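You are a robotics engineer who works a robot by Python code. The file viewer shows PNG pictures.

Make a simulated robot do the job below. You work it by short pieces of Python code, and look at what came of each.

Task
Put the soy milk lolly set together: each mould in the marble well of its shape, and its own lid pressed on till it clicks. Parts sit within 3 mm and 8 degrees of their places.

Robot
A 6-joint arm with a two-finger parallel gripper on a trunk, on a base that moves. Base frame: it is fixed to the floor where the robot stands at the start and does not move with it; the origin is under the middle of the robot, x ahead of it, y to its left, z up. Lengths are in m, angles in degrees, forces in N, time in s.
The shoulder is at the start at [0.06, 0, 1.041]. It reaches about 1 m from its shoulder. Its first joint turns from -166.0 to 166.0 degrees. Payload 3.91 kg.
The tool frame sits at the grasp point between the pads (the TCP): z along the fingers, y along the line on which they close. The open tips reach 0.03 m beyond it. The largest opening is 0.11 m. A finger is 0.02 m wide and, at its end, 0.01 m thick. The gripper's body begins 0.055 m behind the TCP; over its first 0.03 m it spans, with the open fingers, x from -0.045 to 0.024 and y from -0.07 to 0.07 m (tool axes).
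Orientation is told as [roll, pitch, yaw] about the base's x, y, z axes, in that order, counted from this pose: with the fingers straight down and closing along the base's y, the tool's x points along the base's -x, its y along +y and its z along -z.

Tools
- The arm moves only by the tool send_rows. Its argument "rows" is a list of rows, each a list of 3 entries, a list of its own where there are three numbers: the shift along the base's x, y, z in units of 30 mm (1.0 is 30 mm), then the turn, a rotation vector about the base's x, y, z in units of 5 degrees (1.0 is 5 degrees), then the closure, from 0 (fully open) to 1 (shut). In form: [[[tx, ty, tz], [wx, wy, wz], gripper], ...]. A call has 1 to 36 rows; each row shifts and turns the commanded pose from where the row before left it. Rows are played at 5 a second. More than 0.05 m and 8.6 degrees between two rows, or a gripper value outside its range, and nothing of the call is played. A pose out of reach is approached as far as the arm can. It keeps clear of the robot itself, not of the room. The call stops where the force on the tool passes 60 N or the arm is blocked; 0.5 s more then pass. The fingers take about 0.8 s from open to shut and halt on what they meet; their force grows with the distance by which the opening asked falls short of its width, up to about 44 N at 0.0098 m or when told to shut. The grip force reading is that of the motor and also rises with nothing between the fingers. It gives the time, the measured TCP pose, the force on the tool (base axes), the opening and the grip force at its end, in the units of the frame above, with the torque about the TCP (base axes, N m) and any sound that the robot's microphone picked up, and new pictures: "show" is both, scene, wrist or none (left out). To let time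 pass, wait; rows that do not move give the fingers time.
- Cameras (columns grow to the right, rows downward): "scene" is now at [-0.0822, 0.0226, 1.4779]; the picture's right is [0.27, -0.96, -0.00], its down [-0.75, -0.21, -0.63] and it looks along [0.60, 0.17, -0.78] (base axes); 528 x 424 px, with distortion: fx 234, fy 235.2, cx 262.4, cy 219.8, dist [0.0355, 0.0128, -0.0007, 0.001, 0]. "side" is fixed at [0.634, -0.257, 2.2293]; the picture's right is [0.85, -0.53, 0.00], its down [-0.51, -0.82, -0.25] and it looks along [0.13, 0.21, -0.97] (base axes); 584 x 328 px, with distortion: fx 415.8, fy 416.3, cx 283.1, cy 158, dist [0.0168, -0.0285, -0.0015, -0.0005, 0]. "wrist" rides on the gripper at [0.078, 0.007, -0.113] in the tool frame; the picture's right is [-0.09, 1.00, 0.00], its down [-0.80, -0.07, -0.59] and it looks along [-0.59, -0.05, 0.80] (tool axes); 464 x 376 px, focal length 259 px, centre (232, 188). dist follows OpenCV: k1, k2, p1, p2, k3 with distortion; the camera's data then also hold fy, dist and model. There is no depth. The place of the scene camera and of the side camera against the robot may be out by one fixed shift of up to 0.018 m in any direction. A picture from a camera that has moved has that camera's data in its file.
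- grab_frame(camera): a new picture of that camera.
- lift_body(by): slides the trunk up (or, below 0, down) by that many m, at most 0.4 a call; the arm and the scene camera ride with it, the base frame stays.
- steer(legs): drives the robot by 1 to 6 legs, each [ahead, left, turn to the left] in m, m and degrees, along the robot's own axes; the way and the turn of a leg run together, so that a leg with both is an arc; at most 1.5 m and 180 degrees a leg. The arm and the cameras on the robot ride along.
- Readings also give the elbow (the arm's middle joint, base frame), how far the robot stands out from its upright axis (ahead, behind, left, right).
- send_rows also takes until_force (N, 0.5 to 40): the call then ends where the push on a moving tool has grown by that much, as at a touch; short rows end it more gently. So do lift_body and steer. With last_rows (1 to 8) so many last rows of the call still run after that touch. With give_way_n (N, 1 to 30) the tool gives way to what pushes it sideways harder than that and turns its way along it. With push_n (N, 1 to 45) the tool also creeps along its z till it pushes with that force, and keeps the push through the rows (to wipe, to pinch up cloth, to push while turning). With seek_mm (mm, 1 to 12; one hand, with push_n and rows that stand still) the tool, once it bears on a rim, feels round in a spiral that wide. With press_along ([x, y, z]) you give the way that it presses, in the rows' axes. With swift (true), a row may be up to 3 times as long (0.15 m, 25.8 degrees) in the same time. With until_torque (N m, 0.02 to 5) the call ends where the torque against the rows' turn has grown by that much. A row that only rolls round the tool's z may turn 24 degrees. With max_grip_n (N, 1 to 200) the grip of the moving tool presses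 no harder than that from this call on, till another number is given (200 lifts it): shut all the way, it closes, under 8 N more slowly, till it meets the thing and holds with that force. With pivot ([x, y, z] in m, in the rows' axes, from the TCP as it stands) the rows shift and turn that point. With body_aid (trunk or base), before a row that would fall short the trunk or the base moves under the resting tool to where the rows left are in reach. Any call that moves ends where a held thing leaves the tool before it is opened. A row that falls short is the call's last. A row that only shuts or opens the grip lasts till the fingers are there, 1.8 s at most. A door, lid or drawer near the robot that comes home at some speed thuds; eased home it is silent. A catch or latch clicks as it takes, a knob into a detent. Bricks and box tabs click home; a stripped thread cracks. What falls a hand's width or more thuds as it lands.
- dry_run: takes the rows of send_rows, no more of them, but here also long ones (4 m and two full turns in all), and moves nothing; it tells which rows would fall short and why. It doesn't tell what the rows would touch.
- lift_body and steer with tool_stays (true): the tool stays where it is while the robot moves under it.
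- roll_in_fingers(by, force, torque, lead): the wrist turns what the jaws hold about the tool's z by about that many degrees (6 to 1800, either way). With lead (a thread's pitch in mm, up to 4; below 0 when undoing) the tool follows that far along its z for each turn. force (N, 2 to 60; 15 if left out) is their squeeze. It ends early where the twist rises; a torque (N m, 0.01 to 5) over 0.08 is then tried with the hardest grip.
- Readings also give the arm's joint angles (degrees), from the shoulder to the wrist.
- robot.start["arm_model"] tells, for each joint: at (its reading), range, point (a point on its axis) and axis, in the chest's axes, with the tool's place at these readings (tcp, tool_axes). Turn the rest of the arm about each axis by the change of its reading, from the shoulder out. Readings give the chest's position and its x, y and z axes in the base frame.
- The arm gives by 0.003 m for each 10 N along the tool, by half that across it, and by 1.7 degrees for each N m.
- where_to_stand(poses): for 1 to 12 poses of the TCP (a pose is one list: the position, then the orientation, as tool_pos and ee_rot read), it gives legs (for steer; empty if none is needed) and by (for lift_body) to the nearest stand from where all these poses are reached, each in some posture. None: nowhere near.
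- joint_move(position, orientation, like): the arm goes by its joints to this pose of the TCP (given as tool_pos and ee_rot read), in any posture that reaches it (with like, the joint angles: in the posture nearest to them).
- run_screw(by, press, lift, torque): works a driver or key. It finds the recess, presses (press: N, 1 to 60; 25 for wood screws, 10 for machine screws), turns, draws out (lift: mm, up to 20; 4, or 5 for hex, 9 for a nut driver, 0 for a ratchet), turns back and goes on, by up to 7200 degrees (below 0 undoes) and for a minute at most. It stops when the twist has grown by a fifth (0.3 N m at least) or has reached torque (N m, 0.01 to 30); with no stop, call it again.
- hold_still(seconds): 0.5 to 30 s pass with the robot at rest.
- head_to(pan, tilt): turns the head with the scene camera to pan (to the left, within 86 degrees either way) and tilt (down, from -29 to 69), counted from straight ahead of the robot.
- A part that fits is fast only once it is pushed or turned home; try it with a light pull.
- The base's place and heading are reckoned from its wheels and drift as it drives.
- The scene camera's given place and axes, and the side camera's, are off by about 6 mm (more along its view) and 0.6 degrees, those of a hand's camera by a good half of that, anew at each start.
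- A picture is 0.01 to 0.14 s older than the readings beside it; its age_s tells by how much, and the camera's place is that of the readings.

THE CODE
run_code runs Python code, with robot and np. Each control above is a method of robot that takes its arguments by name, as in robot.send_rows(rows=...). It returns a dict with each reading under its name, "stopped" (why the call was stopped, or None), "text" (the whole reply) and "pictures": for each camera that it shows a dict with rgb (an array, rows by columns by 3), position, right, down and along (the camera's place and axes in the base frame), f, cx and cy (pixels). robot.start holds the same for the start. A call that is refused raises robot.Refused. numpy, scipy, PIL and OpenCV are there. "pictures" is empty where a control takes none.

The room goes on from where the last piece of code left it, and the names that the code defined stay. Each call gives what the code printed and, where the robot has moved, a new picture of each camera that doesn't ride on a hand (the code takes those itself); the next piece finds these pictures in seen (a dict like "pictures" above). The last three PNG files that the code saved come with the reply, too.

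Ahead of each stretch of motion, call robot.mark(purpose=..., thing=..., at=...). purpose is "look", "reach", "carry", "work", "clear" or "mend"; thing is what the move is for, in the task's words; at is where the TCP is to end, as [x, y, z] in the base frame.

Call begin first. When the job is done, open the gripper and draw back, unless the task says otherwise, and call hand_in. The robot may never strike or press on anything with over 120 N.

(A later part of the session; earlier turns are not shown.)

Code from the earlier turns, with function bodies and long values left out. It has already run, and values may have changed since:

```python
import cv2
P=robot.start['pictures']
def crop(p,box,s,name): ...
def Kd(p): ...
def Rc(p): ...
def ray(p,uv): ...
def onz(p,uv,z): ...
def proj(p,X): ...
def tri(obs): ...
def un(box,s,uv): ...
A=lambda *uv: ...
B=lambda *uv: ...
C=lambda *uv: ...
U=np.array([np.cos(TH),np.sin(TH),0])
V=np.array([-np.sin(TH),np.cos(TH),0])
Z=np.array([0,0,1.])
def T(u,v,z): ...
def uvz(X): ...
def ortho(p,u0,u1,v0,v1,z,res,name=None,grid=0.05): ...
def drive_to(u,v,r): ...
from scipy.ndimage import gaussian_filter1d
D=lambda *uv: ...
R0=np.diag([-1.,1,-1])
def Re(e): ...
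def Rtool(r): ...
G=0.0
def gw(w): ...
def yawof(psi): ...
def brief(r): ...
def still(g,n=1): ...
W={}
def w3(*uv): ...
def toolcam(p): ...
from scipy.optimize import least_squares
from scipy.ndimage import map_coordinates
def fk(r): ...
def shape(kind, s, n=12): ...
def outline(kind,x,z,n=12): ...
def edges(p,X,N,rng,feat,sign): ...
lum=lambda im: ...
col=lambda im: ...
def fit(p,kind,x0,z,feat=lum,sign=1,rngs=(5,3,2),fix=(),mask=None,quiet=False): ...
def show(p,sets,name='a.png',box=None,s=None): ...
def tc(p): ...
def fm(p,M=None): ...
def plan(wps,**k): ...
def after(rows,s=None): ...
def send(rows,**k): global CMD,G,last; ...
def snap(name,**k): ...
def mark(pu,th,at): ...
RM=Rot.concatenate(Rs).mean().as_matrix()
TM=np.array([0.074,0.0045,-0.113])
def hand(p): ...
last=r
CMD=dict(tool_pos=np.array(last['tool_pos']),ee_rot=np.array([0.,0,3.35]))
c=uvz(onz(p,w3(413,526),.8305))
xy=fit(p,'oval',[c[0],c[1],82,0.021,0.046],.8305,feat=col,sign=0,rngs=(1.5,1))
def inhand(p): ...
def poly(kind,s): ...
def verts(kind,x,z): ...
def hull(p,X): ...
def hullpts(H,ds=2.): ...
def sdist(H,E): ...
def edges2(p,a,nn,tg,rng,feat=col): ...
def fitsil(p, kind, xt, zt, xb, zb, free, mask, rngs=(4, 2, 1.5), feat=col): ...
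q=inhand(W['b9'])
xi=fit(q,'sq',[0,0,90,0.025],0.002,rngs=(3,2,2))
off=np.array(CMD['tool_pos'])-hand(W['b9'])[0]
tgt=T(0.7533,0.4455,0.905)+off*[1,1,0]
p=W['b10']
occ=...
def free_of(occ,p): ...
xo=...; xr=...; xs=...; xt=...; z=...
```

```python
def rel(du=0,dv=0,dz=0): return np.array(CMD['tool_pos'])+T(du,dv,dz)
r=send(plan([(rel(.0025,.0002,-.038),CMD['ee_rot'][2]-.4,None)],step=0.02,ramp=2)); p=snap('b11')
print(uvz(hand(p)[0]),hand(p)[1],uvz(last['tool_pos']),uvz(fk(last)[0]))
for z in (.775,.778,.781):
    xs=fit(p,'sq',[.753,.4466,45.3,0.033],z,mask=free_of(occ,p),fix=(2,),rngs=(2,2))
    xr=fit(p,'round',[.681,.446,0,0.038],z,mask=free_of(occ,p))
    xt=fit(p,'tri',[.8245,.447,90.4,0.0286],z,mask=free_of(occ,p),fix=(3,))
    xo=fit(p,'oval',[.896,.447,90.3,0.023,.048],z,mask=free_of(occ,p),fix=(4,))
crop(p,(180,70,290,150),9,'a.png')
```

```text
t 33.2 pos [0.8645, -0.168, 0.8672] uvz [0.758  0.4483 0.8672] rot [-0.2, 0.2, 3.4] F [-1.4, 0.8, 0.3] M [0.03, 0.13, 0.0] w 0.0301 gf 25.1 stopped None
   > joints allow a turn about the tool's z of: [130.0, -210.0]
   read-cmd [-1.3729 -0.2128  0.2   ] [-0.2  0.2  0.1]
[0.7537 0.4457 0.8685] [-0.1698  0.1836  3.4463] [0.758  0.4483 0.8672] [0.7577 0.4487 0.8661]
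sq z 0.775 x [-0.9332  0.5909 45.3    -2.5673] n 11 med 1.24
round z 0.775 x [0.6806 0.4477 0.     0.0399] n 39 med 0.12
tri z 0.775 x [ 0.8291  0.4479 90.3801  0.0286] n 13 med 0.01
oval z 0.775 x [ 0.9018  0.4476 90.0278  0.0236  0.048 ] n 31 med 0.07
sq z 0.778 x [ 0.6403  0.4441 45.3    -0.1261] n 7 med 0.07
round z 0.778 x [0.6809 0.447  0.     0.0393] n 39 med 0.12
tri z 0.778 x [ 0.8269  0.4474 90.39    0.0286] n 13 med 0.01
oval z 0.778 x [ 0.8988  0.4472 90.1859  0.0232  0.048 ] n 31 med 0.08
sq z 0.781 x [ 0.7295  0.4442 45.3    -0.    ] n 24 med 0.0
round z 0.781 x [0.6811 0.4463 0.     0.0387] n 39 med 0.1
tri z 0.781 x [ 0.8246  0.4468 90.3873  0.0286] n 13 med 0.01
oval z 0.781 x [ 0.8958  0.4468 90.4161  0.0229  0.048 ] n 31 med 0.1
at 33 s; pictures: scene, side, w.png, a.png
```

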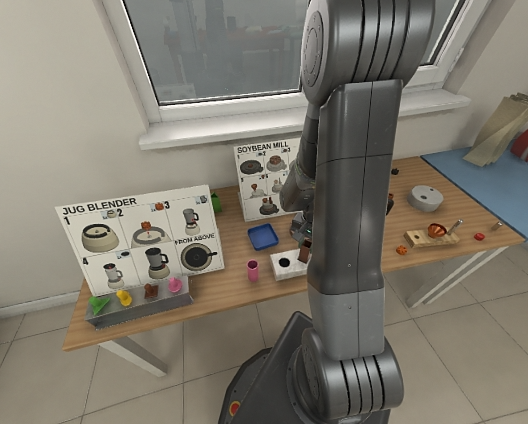

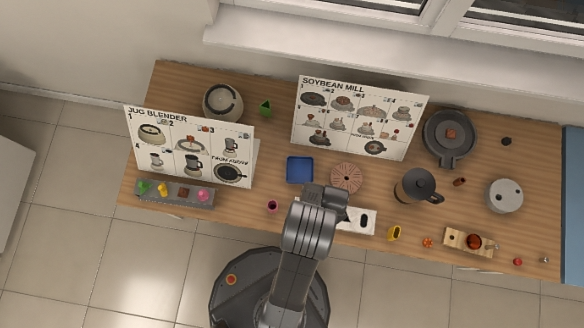

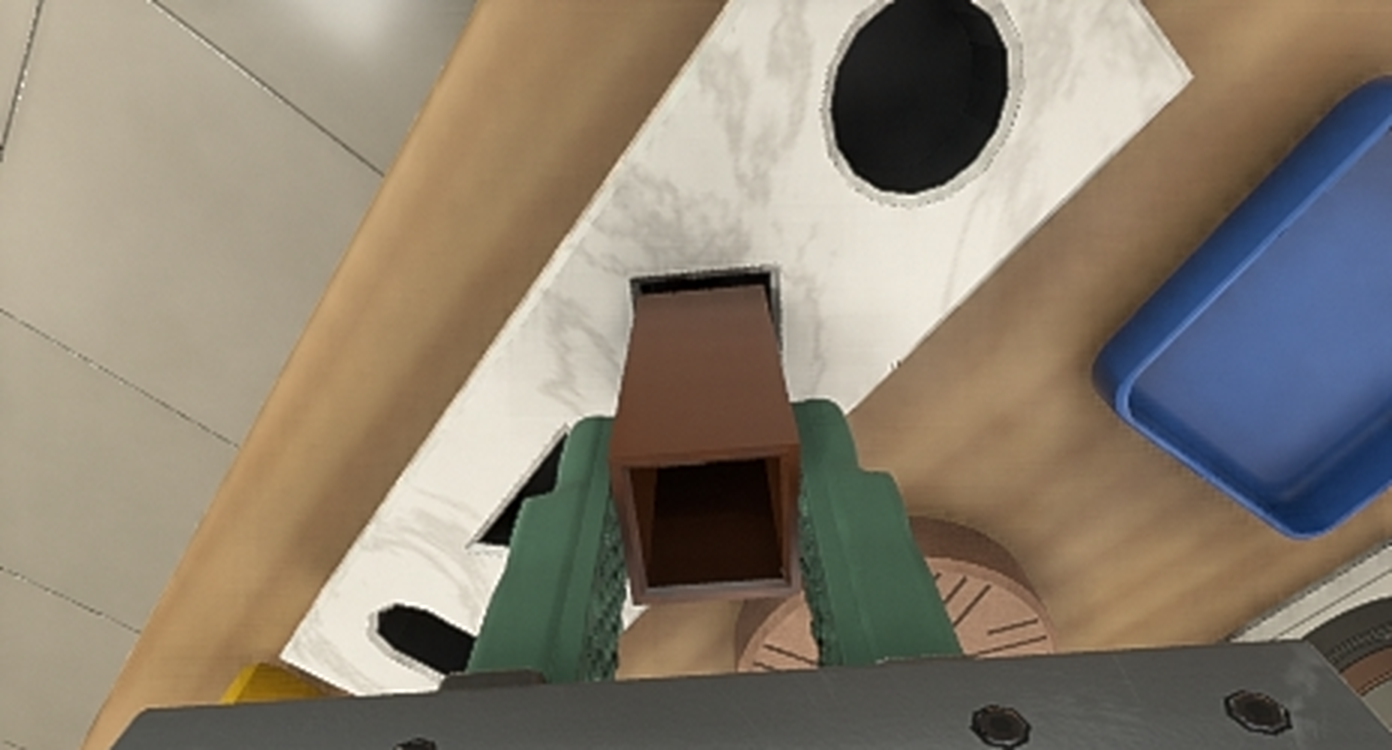

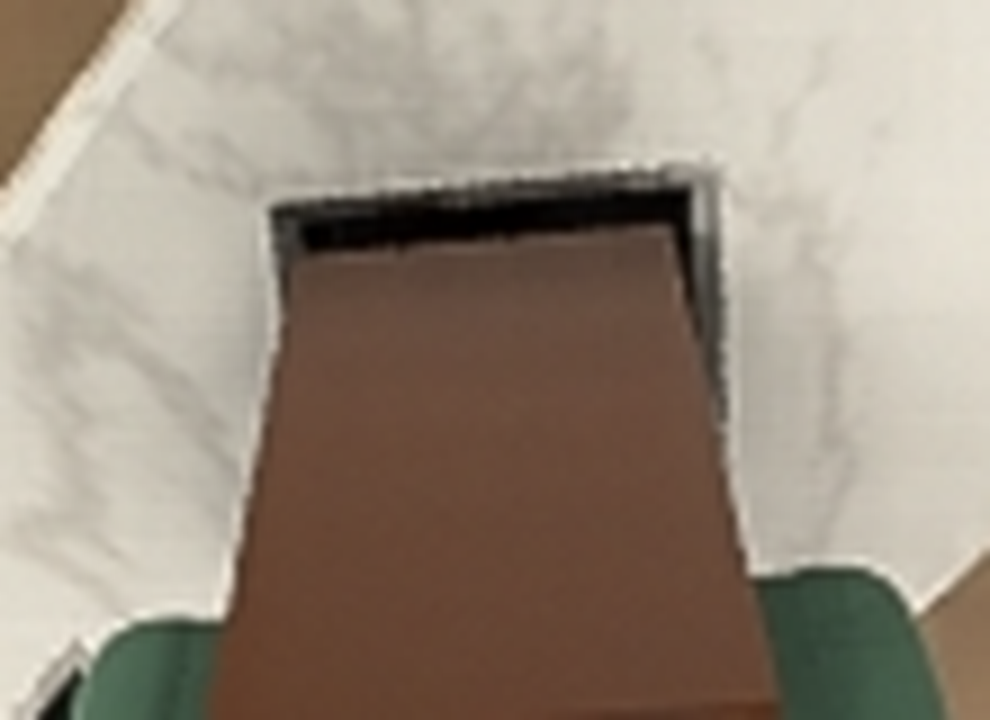

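```python
def resync(r,keep_xy=True):
    global CMD
    pos=np.array(CMD['tool_pos']); m=(np.array(r['tool_pos'])+fk(r)[0])/2
    CMD=dict(tool_pos=np.r_[pos[:2],m[2]] if keep_xy else m,ee_rot=np.array(CMD['ee_rot']) if keep_xy else np.array(r['ee_rot']))
def line(d,n,g=None,yaw=0): return [[[float(v) for v in np.array(d)/0.03/n],[0,0,float(yaw/5/n)],float(G if g is None else g)] for _ in range(n)]
r=send(line(T(-.0006,.0007,-.004),1)+line(T(0,0,-.024),5)+line(T(0,0,-.014),5),until_force=5); p=snap('b12')
print(uvz(hand(p)[0]),hand(p)[1])
```

```text
t 34.2 pos [0.8641, -0.1674, 0.8661] uvz [0.7573 0.4485 0.8661] rot [-0.3, 0.3, 3.5] F [-2.1, -0.2, 0.7] M [-0.01, 0.17, 0.01] w 0.0301 gf 25.6 stopped stopped in row 2: the force on the tool changed by as much as was asked; the commanded pose now lies on the row's line, as far along as the tool got
   > joints allow a turn about the tool's z of: [130.0, -210.0]
   > stopped in row 2: the force on the tool changed by as much as was asked; the commanded pose now lies on the row's line, as far along as the tool got
   read-cmd [-1.4704 -0.7297 41.1   ] [-0.3  0.3  0.2]
[0.7514 0.4452 0.8658] [-0.1482  0.2867  3.5499]
at 34 s; pictures: scene, side, w.png
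```

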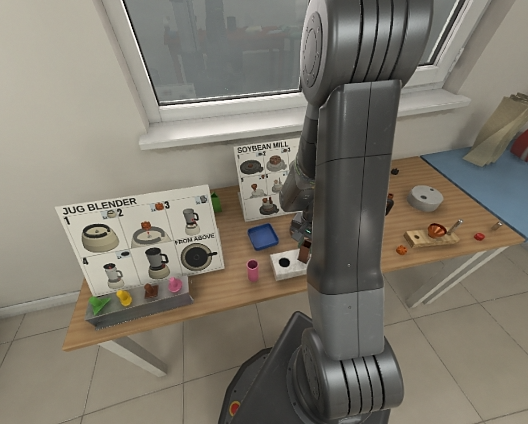

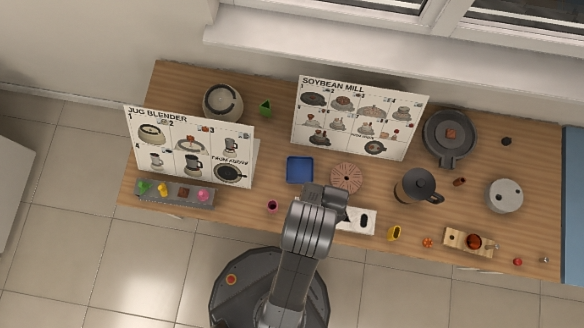

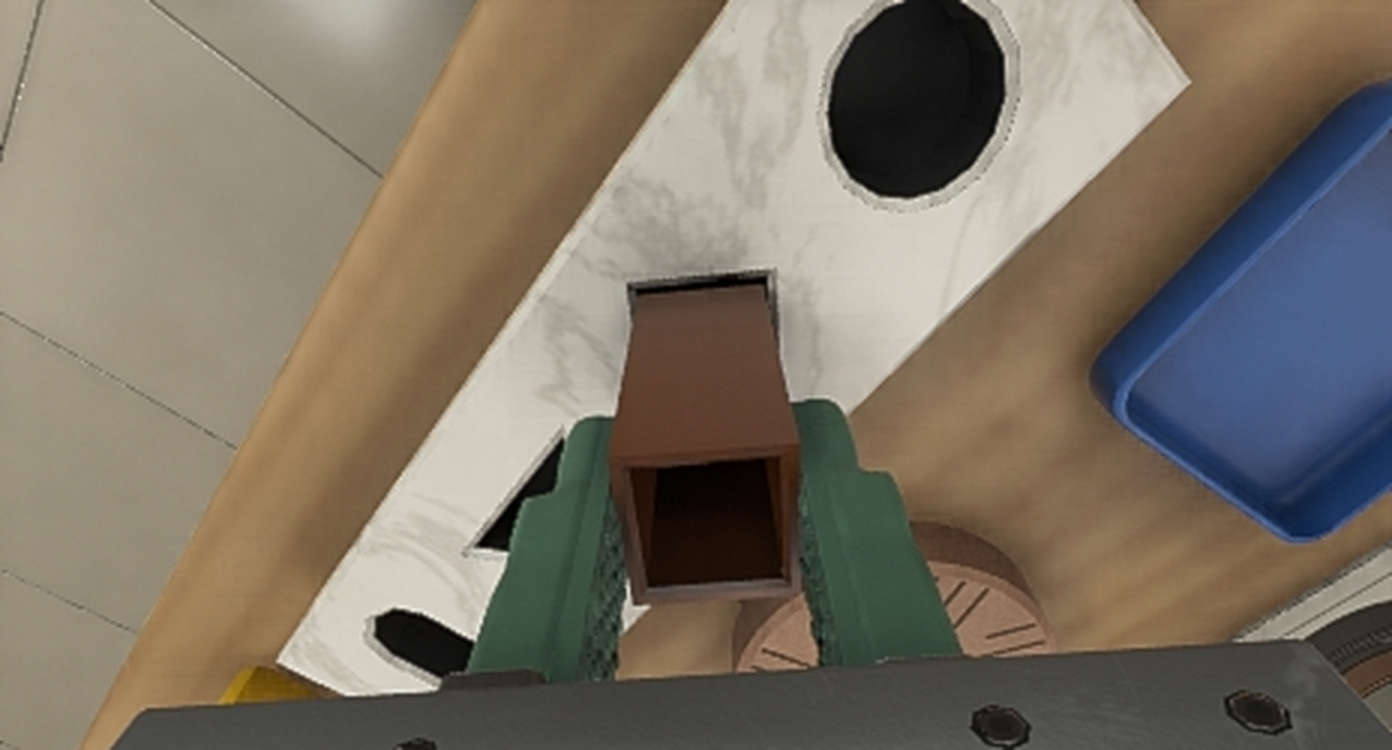

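```python
resync(last)
def fitblock(p,x0,z,occ,which=('round','tri','oval'),quiet=False):
    # x0: centre of square well u,v, row angle, pitch ; sizes scale with pitch
    x=np.array(x0,float)
    def parts(x,ex):
        d=np.array([np.cos(np.radians(x[2])),np.sin(np.radians(x[2]))]); k=x[3]/.0714; o={}
        o['round']=np.r_[x[:2]-d*x[3],0,.0385*k+ex]; o['sq']=np.r_[x[:2],x[2]+45,.0328*k+ex]
        o['tri']=np.r_[x[:2]+d*x[3],x[2]+90,.0284*k+ex]; o['oval']=np.r_[x[:2]+2*d*x[3],x[2]+90,.023*k+ex,.048*k+ex]; return o
    def model(x,ex):
        o=parts(x,ex); L=[outline(k,o[k],z) for k in which]; return np.vstack([a for a,b in L]),np.vstack([b for a,b in L])
    ex=0
    for rng in (5,3,2):
        X,N=model(x,ex); E,nn,st=edges(p,X,N,rng,lum,1); ok=free_of(occ,p)(X,N,E)&(E[:,0]>2)&(E[:,0]<461)&(E[:,1]<238-E[:,0]*.06); ok&=st>.4*np.median(st[ok])
        s=least_squares(lambda y:((proj(p,model(y[:4],y[4])[0])-E)*nn).sum(1)[ok],np.r_[x,ex],loss='cauchy',f_scale=.4,x_scale=[1e-3,1e-3,1,1e-3,1e-3]); x=s.x[:4]; ex=s.x[4]
    if not quiet: print('block z',round(z,4),x,'ex',round(ex,5),'n',ok.sum(),'med',round(float(np.median(abs(s.fun))),2))
    fitblock.X=model(x,ex)[0]; fitblock.E=E[ok]; fitblock.nn=nn[ok]; fitblock.ok=ok; return x,parts(x,ex)
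for k in('b11','b12'):
    q=inhand(W[k])
    for z in(-.0803,-.0823):
        x,o=fitblock(q,[0,-.002,45,.069],z,occ); print(o['sq'])
show(q,[outline('sq',o['sq'],z)[0],outline('sq',[0,0.0002,90.2,.0304],-.0803)[0]])
for k in('b9','b10','b11','b12'):
    for z in (.78,.787):
        x,o=fitblock(W[k],[.752,.446,.3,.070],z,occ,which=('sq','tri','oval') if k=='b9' else ('round','tri','oval'))
```

```text
block z -0.0803 [-0.0016 -0.0025 45.1663  0.069 ] ex 0.00012 n 81 med 0.1
[-0.0016 -0.0025 90.1663  0.0318]
block z -0.0823 [-0.0016 -0.0017 45.1627  0.0697] ex 0.00012 n 81 med 0.1
[-0.0016 -0.0017 90.1627  0.0322]
block z -0.0803 [-0.0007 -0.0013 45.1465  0.0694] ex 6e-05 n 83 med 0.1
[-0.0007 -0.0013 90.1465  0.032 ]
block z -0.0823 [-0.0007 -0.0006 45.1431  0.0702] ex 7e-05 n 83 med 0.1
[-0.0007 -0.0006 90.1431  0.0323]
block z 0.78 [0.753  0.4463 0.2377 0.0713] ex -1e-05 n 100 med 0.11
block z 0.787 [0.7534 0.4452 0.2381 0.0698] ex -2e-05 n 100 med 0.1
block z 0.78 [0.7521 0.4461 0.3393 0.0713] ex 2e-05 n 95 med 0.1
block z 0.787 [0.7504 0.4446 0.3376 0.0692] ex 2e-05 n 95 med 0.1
block z 0.78 [0.753  0.4468 0.2181 0.0719] ex 0.00012 n 81 med 0.1
block z 0.787 [0.7511 0.445  0.2183 0.0694] ex 0.00011 n 81 med 0.1
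block z 0.78 [0.7513 0.4457 0.2914 0.0714] ex 0.0001 n 83 med 0.1
block z 0.787 [0.7493 0.444  0.2909 0.0689] ex 0.0001 n 83 med 0.09
at 34 s; pictures: a.png
```

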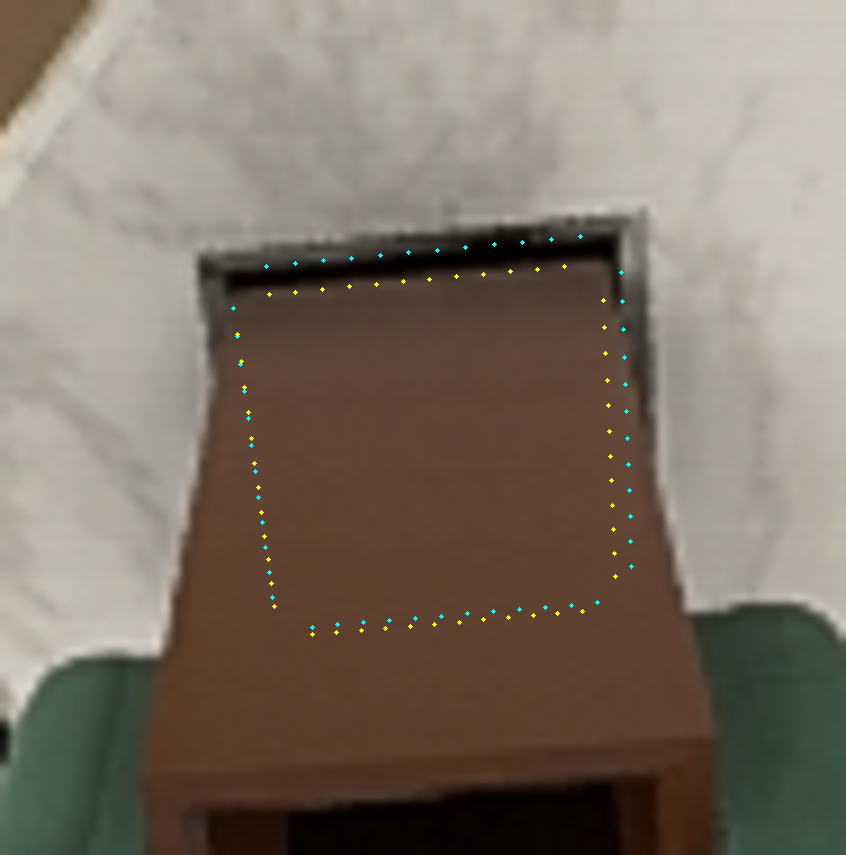

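```python
def hv(du,dv,dz=0):
    a=np.radians(CMD['ee_rot'][2]); f=np.array([np.cos(a),np.sin(a),0]); return f*dv+np.array([f[1],-f[0],0])*du+Z*dz
r=send(line(hv(-.0007,-.0019,0),1)+line(T(0,0,-.028),6)+line(T(0,0,-.012),4),until_force=6); p=snap('b13')
print(uvz(hand(p)[0]),hand(p)[1])
```

```text
t 36.4 pos [0.8626, -0.1667, 0.8381] uvz [0.7557 0.448  0.8381] rot [-0.2, 0.0, 3.3] F [0.9, -1.3, 1.6] M [-0.05, 0.06, 0.03] w 0.0301 gf 24.9 stopped stopped in row 9: the force on the tool changed by as much as was asked; the commanded pose now lies on the row's line, as far along as the tool got
   > joints allow a turn about the tool's z of: [130.0, -210.0]
   > stopped in row 9: the force on the tool changed by as much as was asked; the commanded pose now lies on the row's line, as far along as the tool got
   read-cmd [-1.2169 -0.3569 12.3549] [-0.2  0.   0. ]
[0.751  0.4465 0.8402] [-0.2092  0.0054  3.3607]
at 36 s; pictures: scene, side, w.png
```

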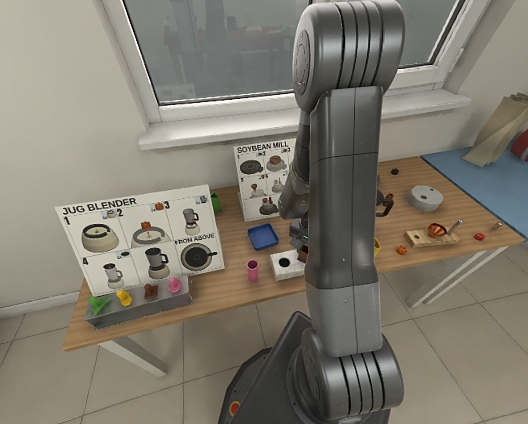

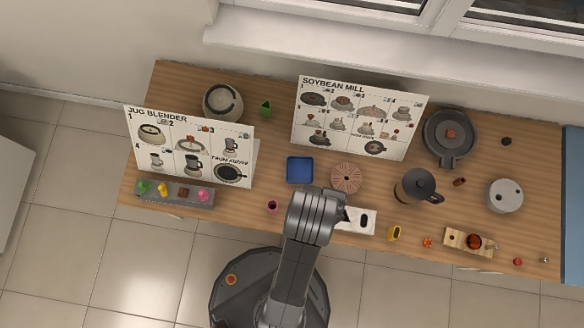

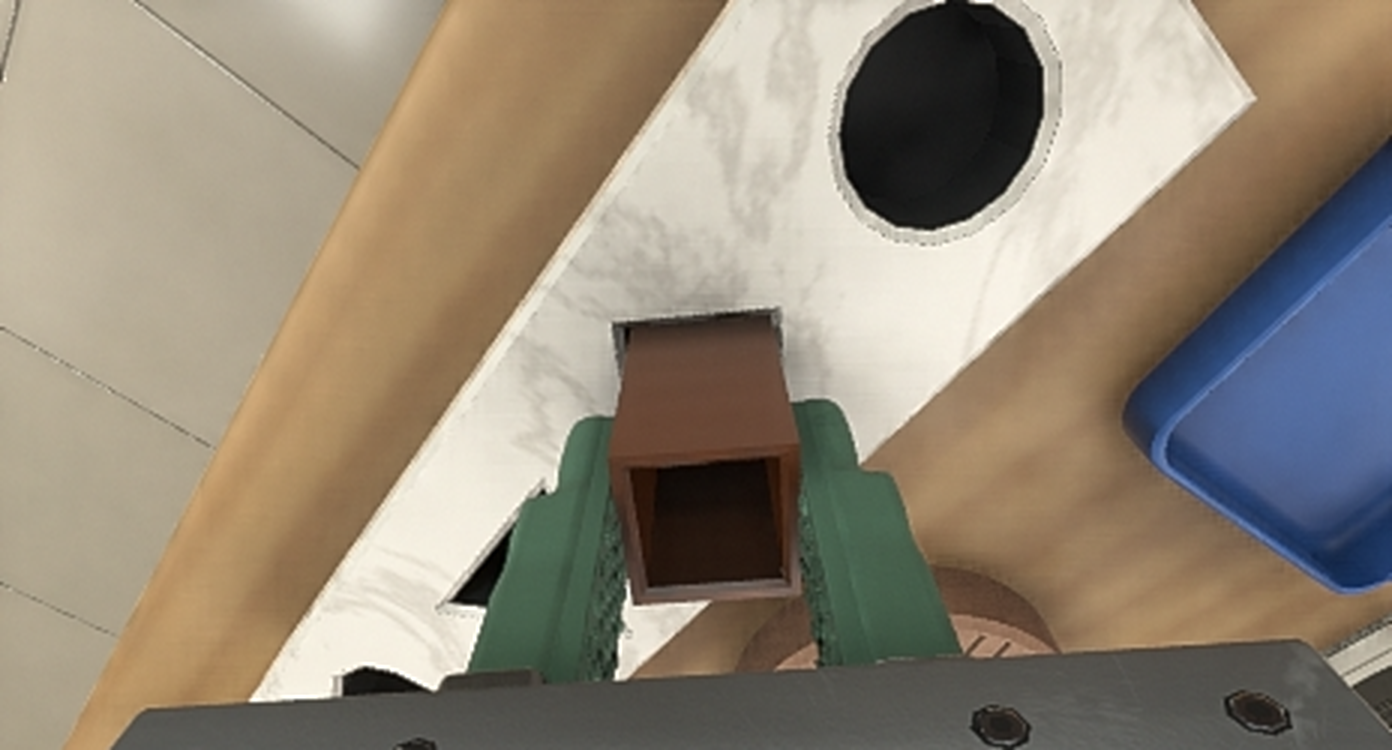

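```python
resync(last)
q=inhand(W['b13'])
for z in(-.052,-.054,-.056): x,o=fitblock(q,[0,0,45,.0695],z,occ,which=('round','tri'))
z=-.054; x,o=fitblock(q,[0,0,45,.0695],z,occ,which=('round','tri'))
q2=dict(q); q2['rgb']=np.clip(q['rgb'].astype(float)*5,0,255).astype(np.uint8)
show(q2,[outline('round',o['round'],z)[0],outline('round',o['round'],z-.0265)[0][::2]])
sd=robot.grab_frame(camera='side')['pictures']['side']
for nm,kind,x0,z in [('wround','round',[.686,.4176,0,.037],.787),('wsq','sq',[.755,.417,45,.032],.787),('wtri','tri',[.825,.4167,90,.028],.787),('woval','oval',[.893,.416,90,.022,.047],.787),
   ('pink','round',[.576,.4125,0,.029],.831),('yel','oval',[.999,.391,82,.015,.040],.831),('green','tri',[.4915,.760,84,.019],.831)]:
    print(nm,end=' '); fit(P['side'],kind,x0,z,rngs=(1.5,1,1))
crop(sd,(120,80,420,260),4,'b.png')
```

```text
block z -0.052 [ 0.0004 -0.0017 45.1658  0.0685] ex 0.00024 n 53 med 0.12
block z -0.054 [ 0.0004 -0.0008 45.1639  0.0694] ex 0.00024 n 53 med 0.11
block z -0.056 [ 0.0005  0.0001 45.1666  0.0702] ex 0.00024 n 53 med 0.11
block z -0.054 [ 0.0004 -0.0008 45.1639  0.0694] ex 0.00024 n 53 med 0.11
wround round z 0.787 x [0.6869 0.4184 0.     0.0373] n 48 med 0.02
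wsq sq z 0.787 x [ 0.7561  0.4179 44.6349  0.0322] n 48 med 0.08
wtri tri z 0.787 x [ 0.8253  0.4175 90.41    0.0282] n 36 med 0.09
woval oval z 0.787 x [ 0.8943  0.4168 88.6096  0.0231  0.0465] n 48 med 0.09
pink round z 0.831 x [0.5757 0.4122 0.     0.0291] n 48 med 0.01
yel oval z 0.831 x [ 0.9979  0.3903 80.8524  0.0145  0.0368] n 48 med 0.08
green tri z 0.831 x [ 0.4924  0.7635 79.2693  0.02  ] n 36 med 0.07
at 36 s; pictures: a.png, b.png
```

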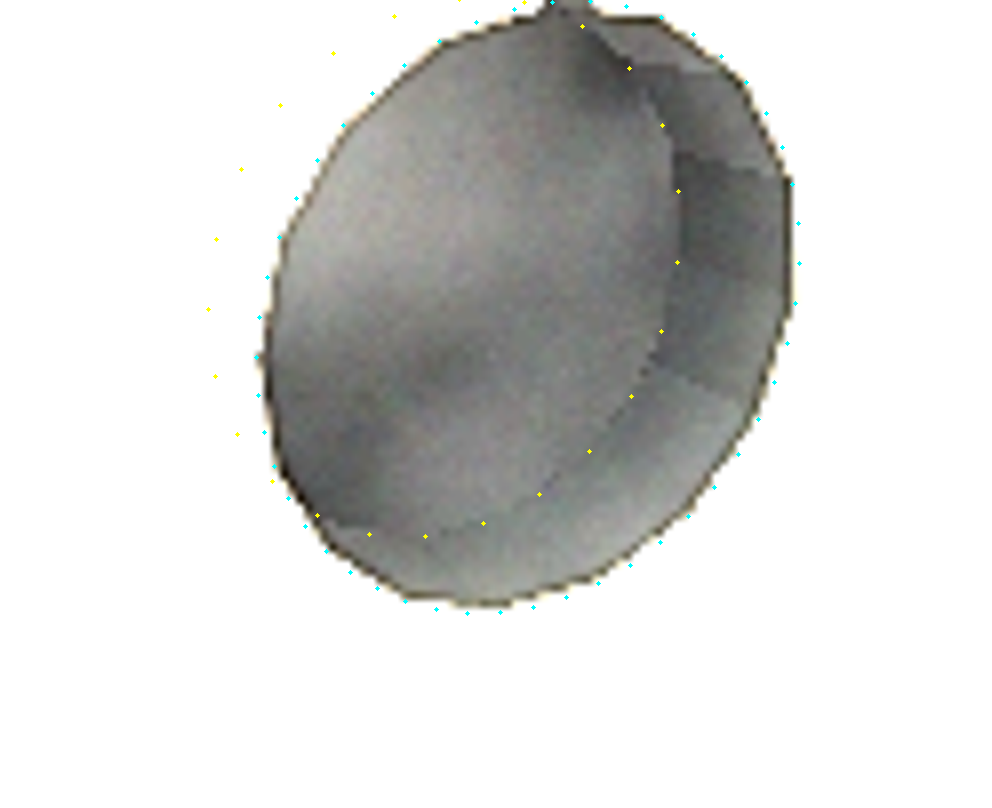

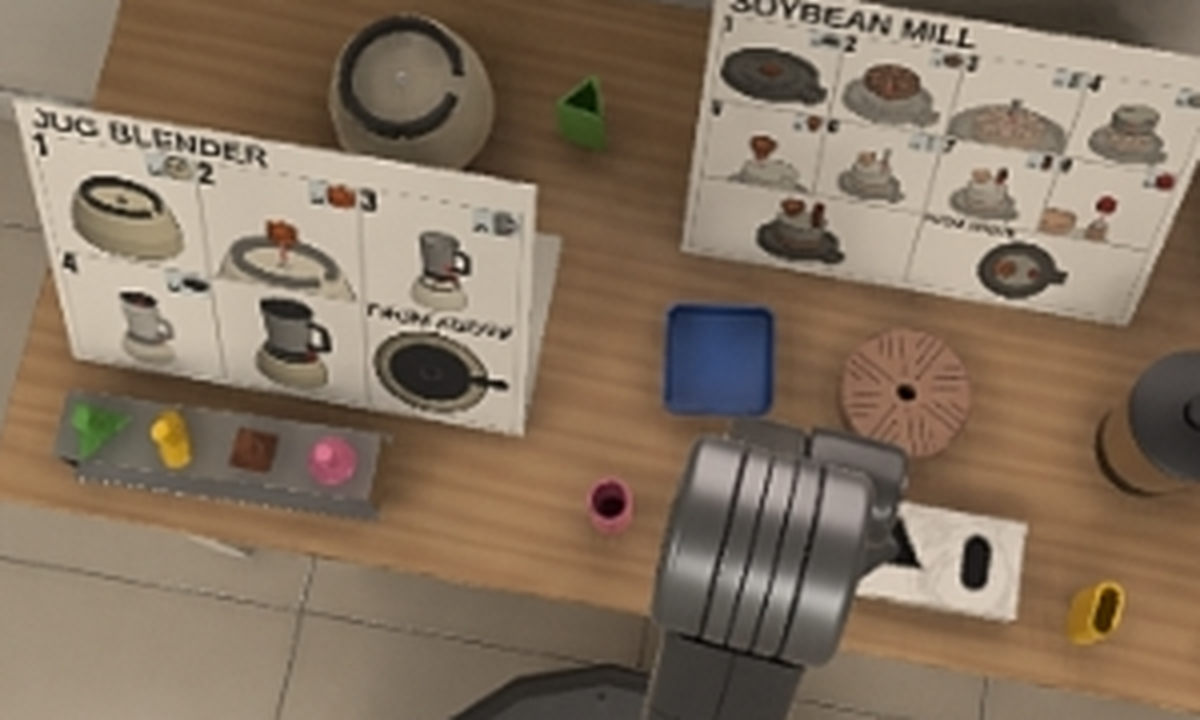

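```python
SQ=np.array([.757,.4475])
def side2cmd(u,v):
    a=np.radians(.7); d=np.array([u-.7561,v-.4179]); return SQ+np.array([[np.cos(a),-np.sin(a)],[np.sin(a),np.cos(a)]])@d
PL={'sq':dict(CMD)}
mark('clear','square mould',rel(0,0,.05))
g=gw(.048); G=g
r=send(still(g)+plan([(rel(0,0,.047),None,None)],step=.035,ramp=2)); snap('b14',fn='a.png')
pk=side2cmd(.5757,.4122); print(pk)
mark('reach','round mould',T(*pk,.828))
r=send(plan([(rel(-.03,0,.012),None,None),(T(pk[0]+.02,pk[1],.897),None,gw(.064)),(T(*pk,.878),None,None)],step=.04)); p=snap('p1')
print(uvz(hand(p)[0]),hand(p)[1])
```

```text
t 37.9 pos [0.8627, -0.1663, 0.8852] uvz [0.7555 0.4484 0.8852] rot [-0.1, 0.0, 3.5] F [0.1, 0.4, -1.0] M [-0.01, 0.0, 0.02] w 0.048 gf 0.1 stopped None
   > joints allow a turn about the tool's z of: [130.0, -210.0]
   read-cmd [-1.4077  0.0087 -0.3484] [-0.1  0.   0.2]
[0.5767 0.4396]
t 39.8 pos [0.7225, -0.0532, 0.8782] uvz [0.5756 0.4399 0.8782] rot [-0.2, -0.4, 3.4] F [-0.4, -0.1, 0.5] M [-0.01, 0.03, -0.01] w 0.0623 gf 0.1 stopped None
   > joints allow a turn about the tool's z of: [100.0, -240.0]
   read-cmd [-1.0781  0.3074  0.2   ] [-0.2 -0.4  0.1]
[0.5706 0.4366 0.8795] [-0.2543 -0.3951  3.425 ]
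at 40 s; pictures: scene, side, a.png, w.png
```

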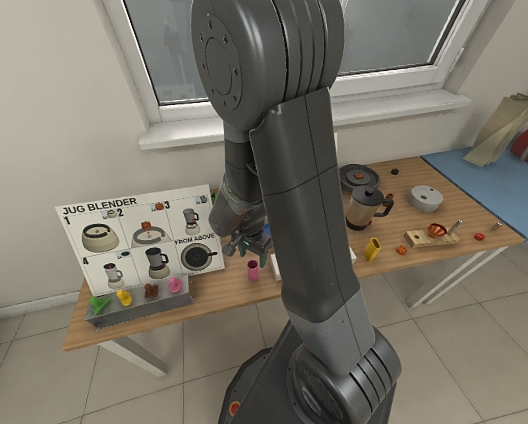

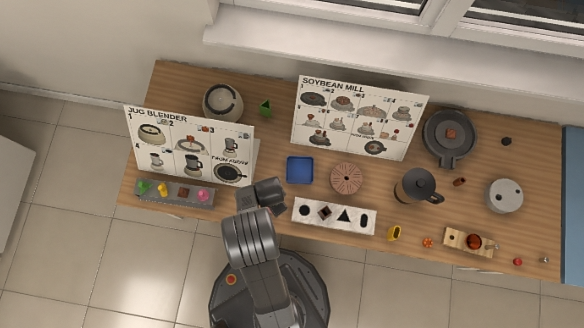

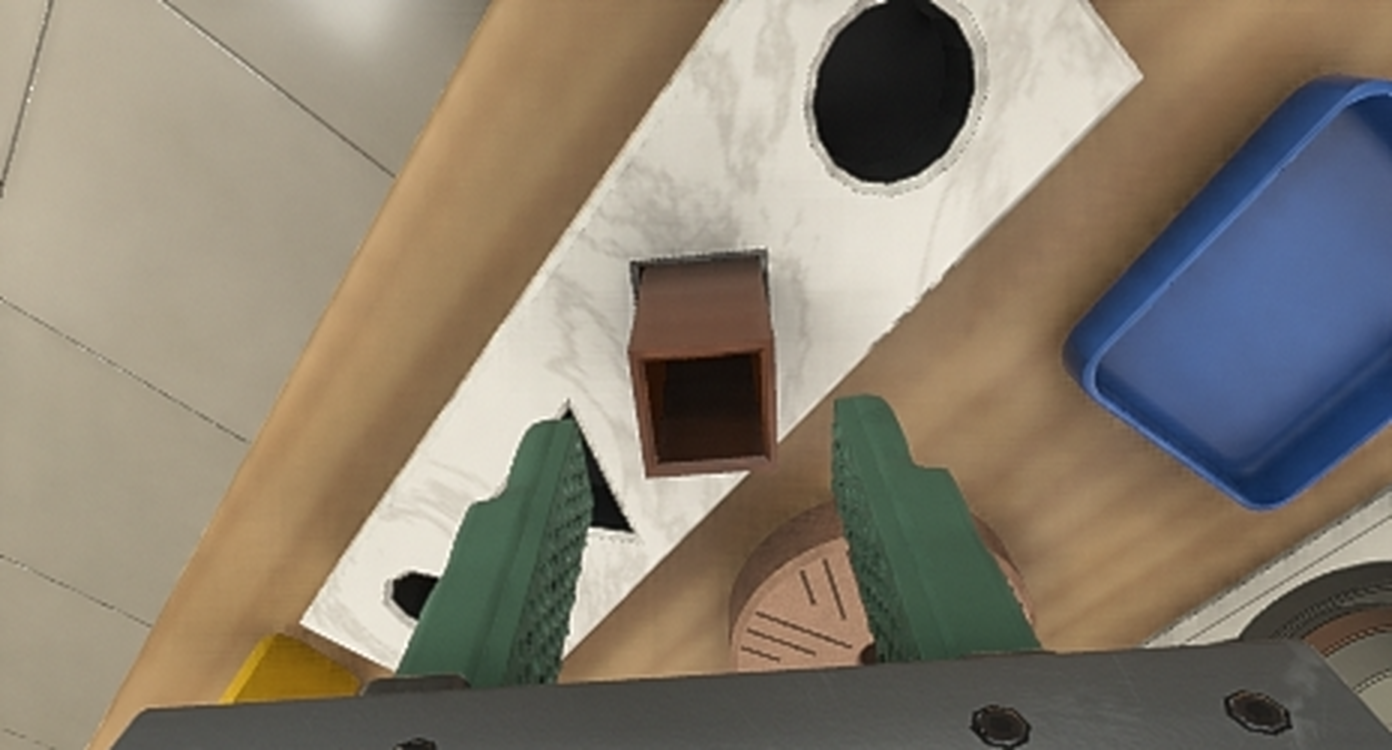

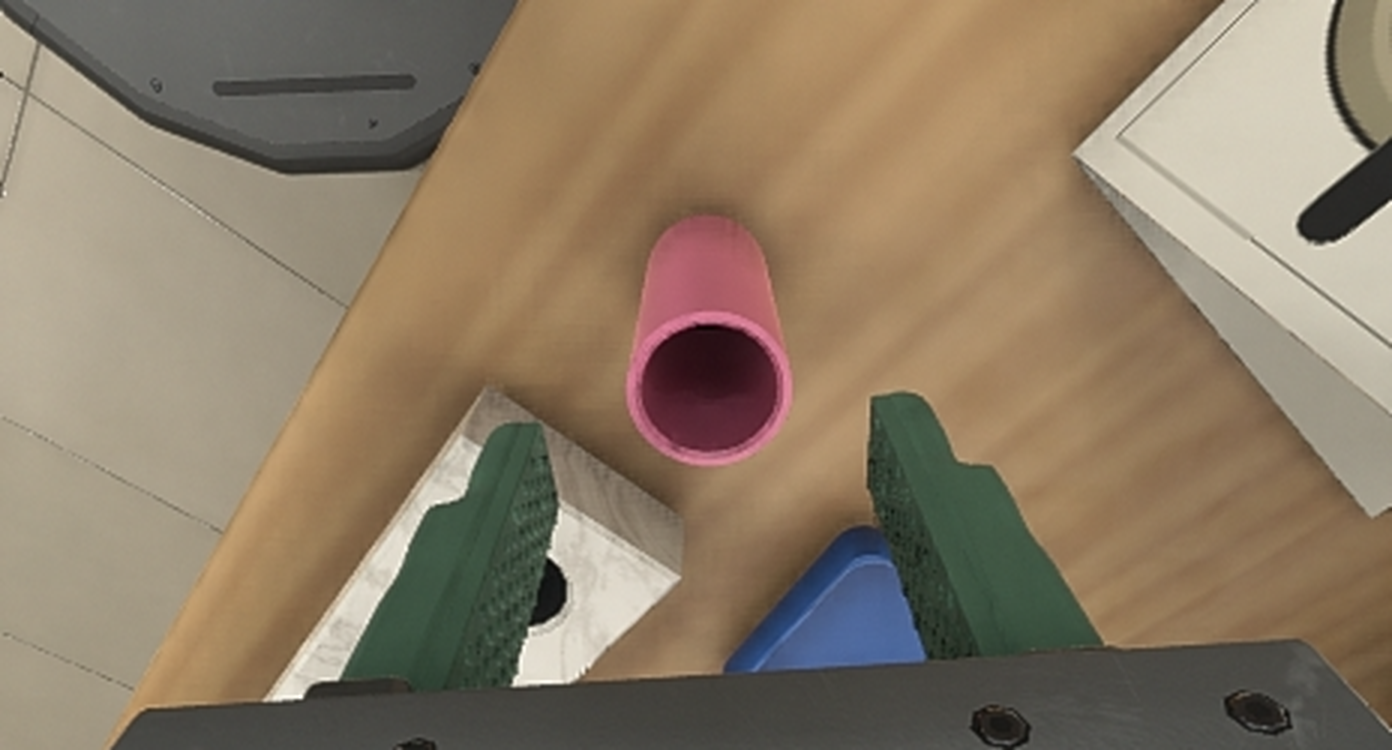

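```python
BIAS=T(.0013,0,0)
def best(p):
    pos=(np.array(p['cmd']['tool_pos'])*2+(p['tcp']+BIAS)+(p['fk'][0]+BIAS+[0,0,.0005]))/4
    e=(hand(p)[1]+p['rot'])/2; R=Re(e).as_matrix()@R0; q=dict(p); q['position']=pos+R@TM; q['right'],q['down'],q['along']=(R@RM).T; q['hand']=pos; q['e']=e; return q
ZT=.8295; ZB=.7472; ZW=.7843
q=best(W['p1']); c=uvz(onz(q,w3(709,388),ZT))
xi=fit(q,'round',[c[0],c[1],0,.030],ZT,rngs=(3,2,2))
y=fitsil(q,'round',[*xi[:3],.036],ZT,xi,ZB,[0,1,2,3,5],lambda a:a[:,1]<200,rngs=(2,1.5,1.5))
show(q,[outline('round',xi,ZT)[0],fitsil.H])
r=send(plan([(T(y[0],y[1],.8275),None,gw(.058))],step=.025,ramp=2)); p=snap('p2')
q=inhand(p); xi=fit(q,'round',[0,0,0,.030],.002,rngs=(4,2,2))
if np.hypot(*xi[:2])<.0025 and abs(xi[3]-.030)<.002:
    r=send(still(1.0),max_grip_n=28); p=snap('p3')
```

```text
round z 0.8295 x [0.5743 0.4386 0.     0.0304] n 48 med 0.1
sil round top [0.5747 0.4389] bot [0.5745 0.4389] ang 0.0 size [0.0371] med 0.1
t 41.2 pos [0.718, -0.0538, 0.828] uvz [0.5726 0.4365 0.828 ] rot [0.2, -0.1, 3.4] F [0.5, 0.8, 0.3] M [-0.03, -0.01, -0.02] w 0.0593 gf 0.0 stopped None
   > joints allow a turn about the tool's z of: [100.0, -240.0]
   read-cmd [-2.0368 -2.4157  0.5   ] [ 0.2 -0.1  0.1]
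round z 0.002 x [-0.0008 -0.0004  0.      0.0302] n 48 med 0.1
t 42.8 pos [0.7205, -0.0532, 0.8288] uvz [0.5741 0.4386 0.8288] rot [-0.2, 0.0, 3.4] F [-0.1, -0.5, -0.2] M [0.01, 0.02, -0.01] w 0.0359 gf 25.9 stopped None
   > mean force: [0.03, 0.06, 0.09]
   > joints allow a turn about the tool's z of: [100.0, -240.0]
   read-cmd [-0.5657 -0.3072  1.3   ] [-0.2  0.   0.1]
at 43 s; pictures: scene, side, a.png, w.png
```

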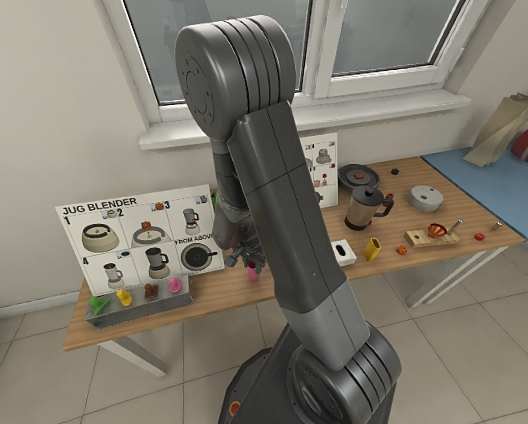

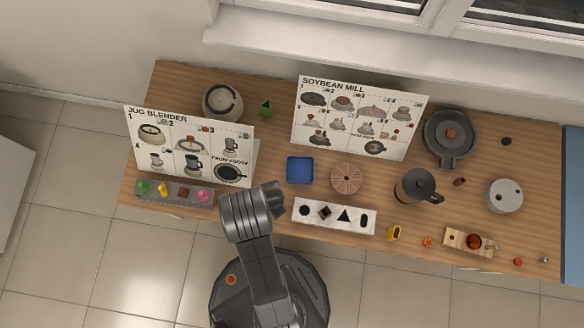

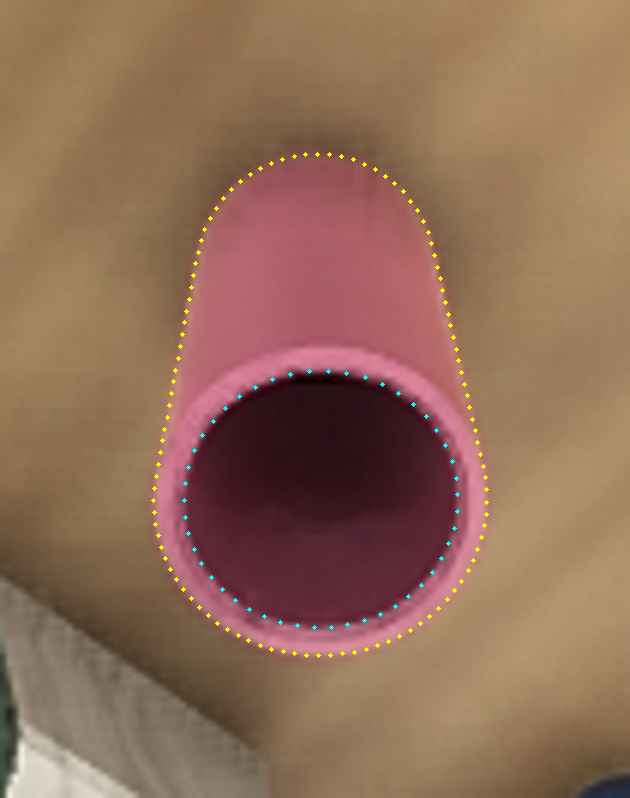

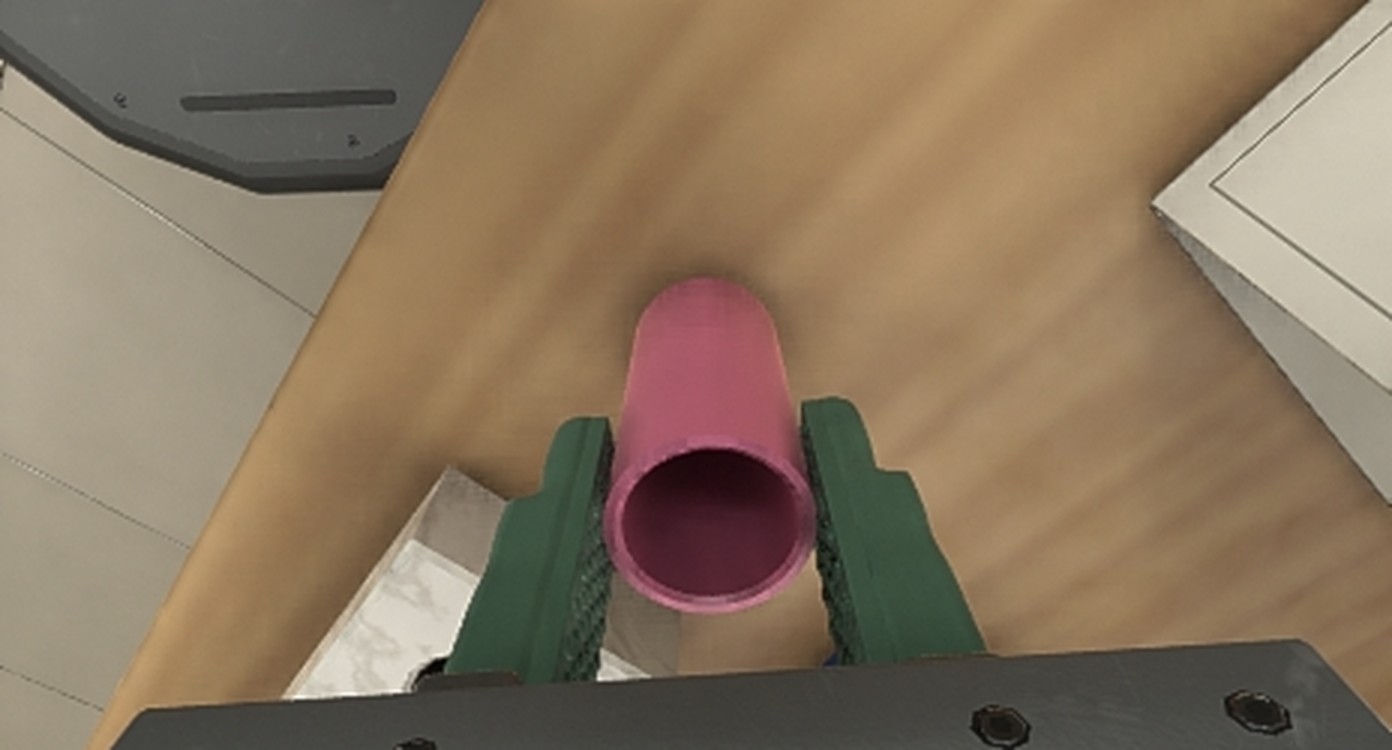

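```python
ROW=np.array([np.cos(np.radians(.25)),np.sin(np.radians(.25))])*.0693
WELL={'round':SQ-ROW,'sq':SQ,'tri':SQ+ROW,'oval':SQ+2*ROW}
w=WELL['round']; mark('carry','round mould',T(*w,.838))
r=send(plan([(rel(0.004,0,.068),None,None),(T(w[0]-.012,w[1],.897),None,None),(T(*w,.884),None,None)],step=.035,blend=.012)); p=snap('p4')
q=inhand(p); xi=fit(q,'round',[0,0,0,.030],.002,rngs=(4,2,2))
red=lambda im:im[...,0]-im[...,1]
y=fitsil(q,'round',[*xi[:3],.0366],.002,[0,0],-.0803,[0,2,3,5],lambda a:a[:,1]<131,rngs=(2,1.5,1.5))
H=hull(q,np.r_[verts('round',[y[0],y[1],0,.040],.002),verts('round',[y[2],y[3],0,.040],-.0803)]).astype(np.float32)
b=best(p); xw=fit(b,'round',[*w,0,.0376],ZW,mask=free_of(H,b),fix=(3,),rngs=(4,2,2)); Ew=fit.E
fit(b,'round',[*w,0,.0376],ZW,mask=free_of(H,b),rngs=(4,2,2))
def held(b,du,dv,dz): return uvz(b['hand']+Re(b['e']).apply([dv,-du,dz]))
print('foot',held(b,y[2],y[3],-.0803),'top',held(b,y[0],y[1],.002),b['e'])
show(b,[outline('round',xw,ZW)[0],fitsil.H,Ew])
```

```text
t 44.8 pos [0.8097, -0.1214, 0.8851] uvz [0.6861 0.4468 0.8851] rot [-0.2, 0.0, 3.4] F [-0.2, -0.4, 0.7] M [-0.02, 0.01, 0.0] w 0.0359 gf 25.9 stopped None
   > joints allow a turn about the tool's z of: [120.0, -220.0]
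   read-cmd [-1.6079 -0.3993  1.1   ] [-0.2  0.   0.1]
round z 0.002 x [-0.0002 -0.0002  0.      0.0303] n 47 med 0.09
sil round top [-0.0002 -0.0002] bot [-0.0002 -0.0004] ang 0.0 size [0.0362] med 0.21
round z 0.7843 x [0.687  0.4471 0.     0.0376] n 20 med 0.15
round z 0.7843 x [0.6884 0.4469 0.     0.0404] n 22 med 0.28
foot [0.6872 0.4469 0.8042] top [0.6872 0.4473 0.8865] [-0.1655  0.0318  3.4378]
at 45 s; pictures: scene, side, w.png, a.png
```

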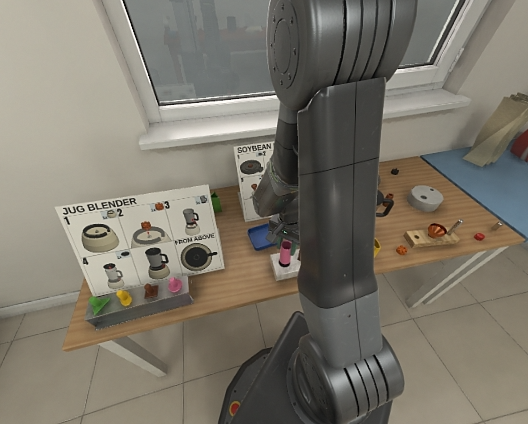

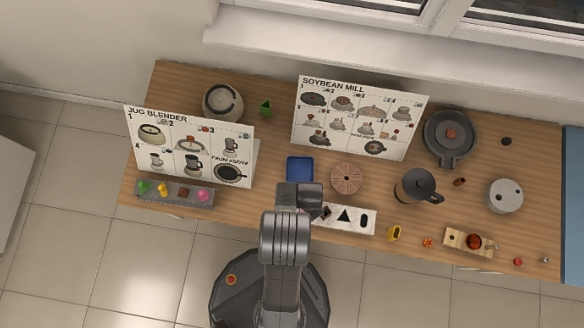

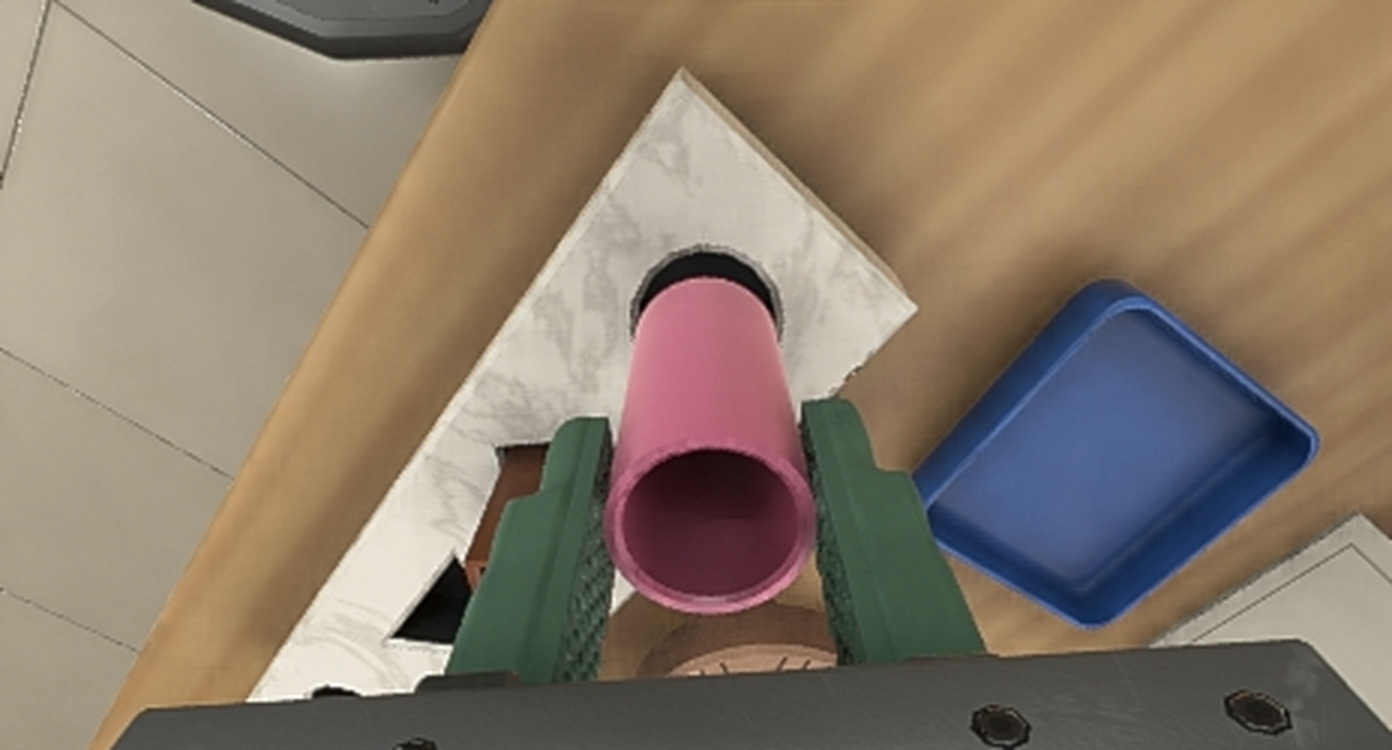

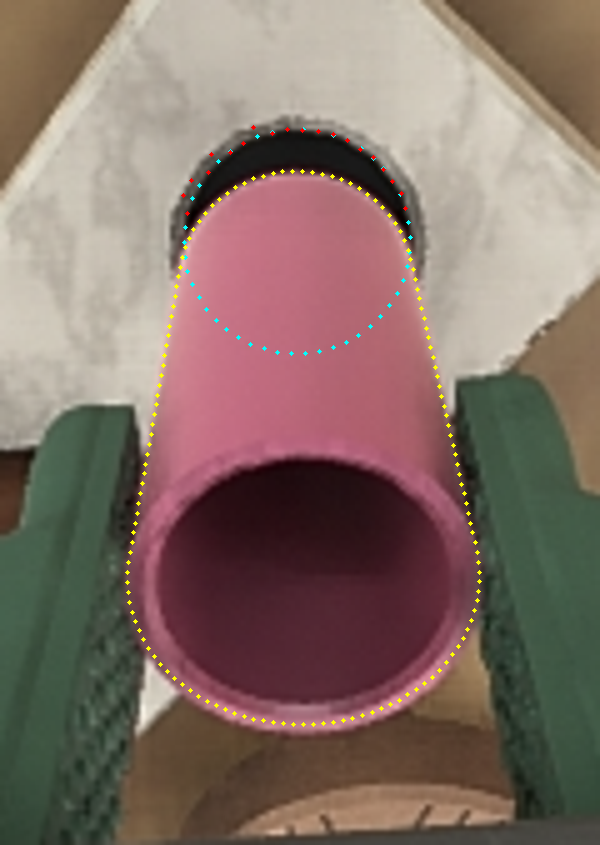

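```python
r=send(line(T(-.0001,.0001,-.040),8)+line(T(0,0,-.012),4),until_force=6); p=snap('p5')
```

```text
t 47.6 pos [0.8105, -0.1217, 0.8392] uvz [0.6869 0.4471 0.8392] rot [-0.1, 0.0, 3.4] F [-0.3, 0.4, -0.8] M [0.03, 0.06, 0.01] w 0.0359 gf 25.7 stopped stopped in row 11: the force on the tool changed by as much as was asked; the commanded pose now lies on the row's line, as far along as the tool got
   > joints allow a turn about the tool's z of: [120.0, -220.0]
   > stopped in row 11: the force on the tool changed by as much as was asked; the commanded pose now lies on the row's line, as far along as the tool got
   read-cmd [-0.7105 -0.1925  7.2   ] [-0.1  0.   0.1]
at 48 s; pictures: scene, side, w.png
```

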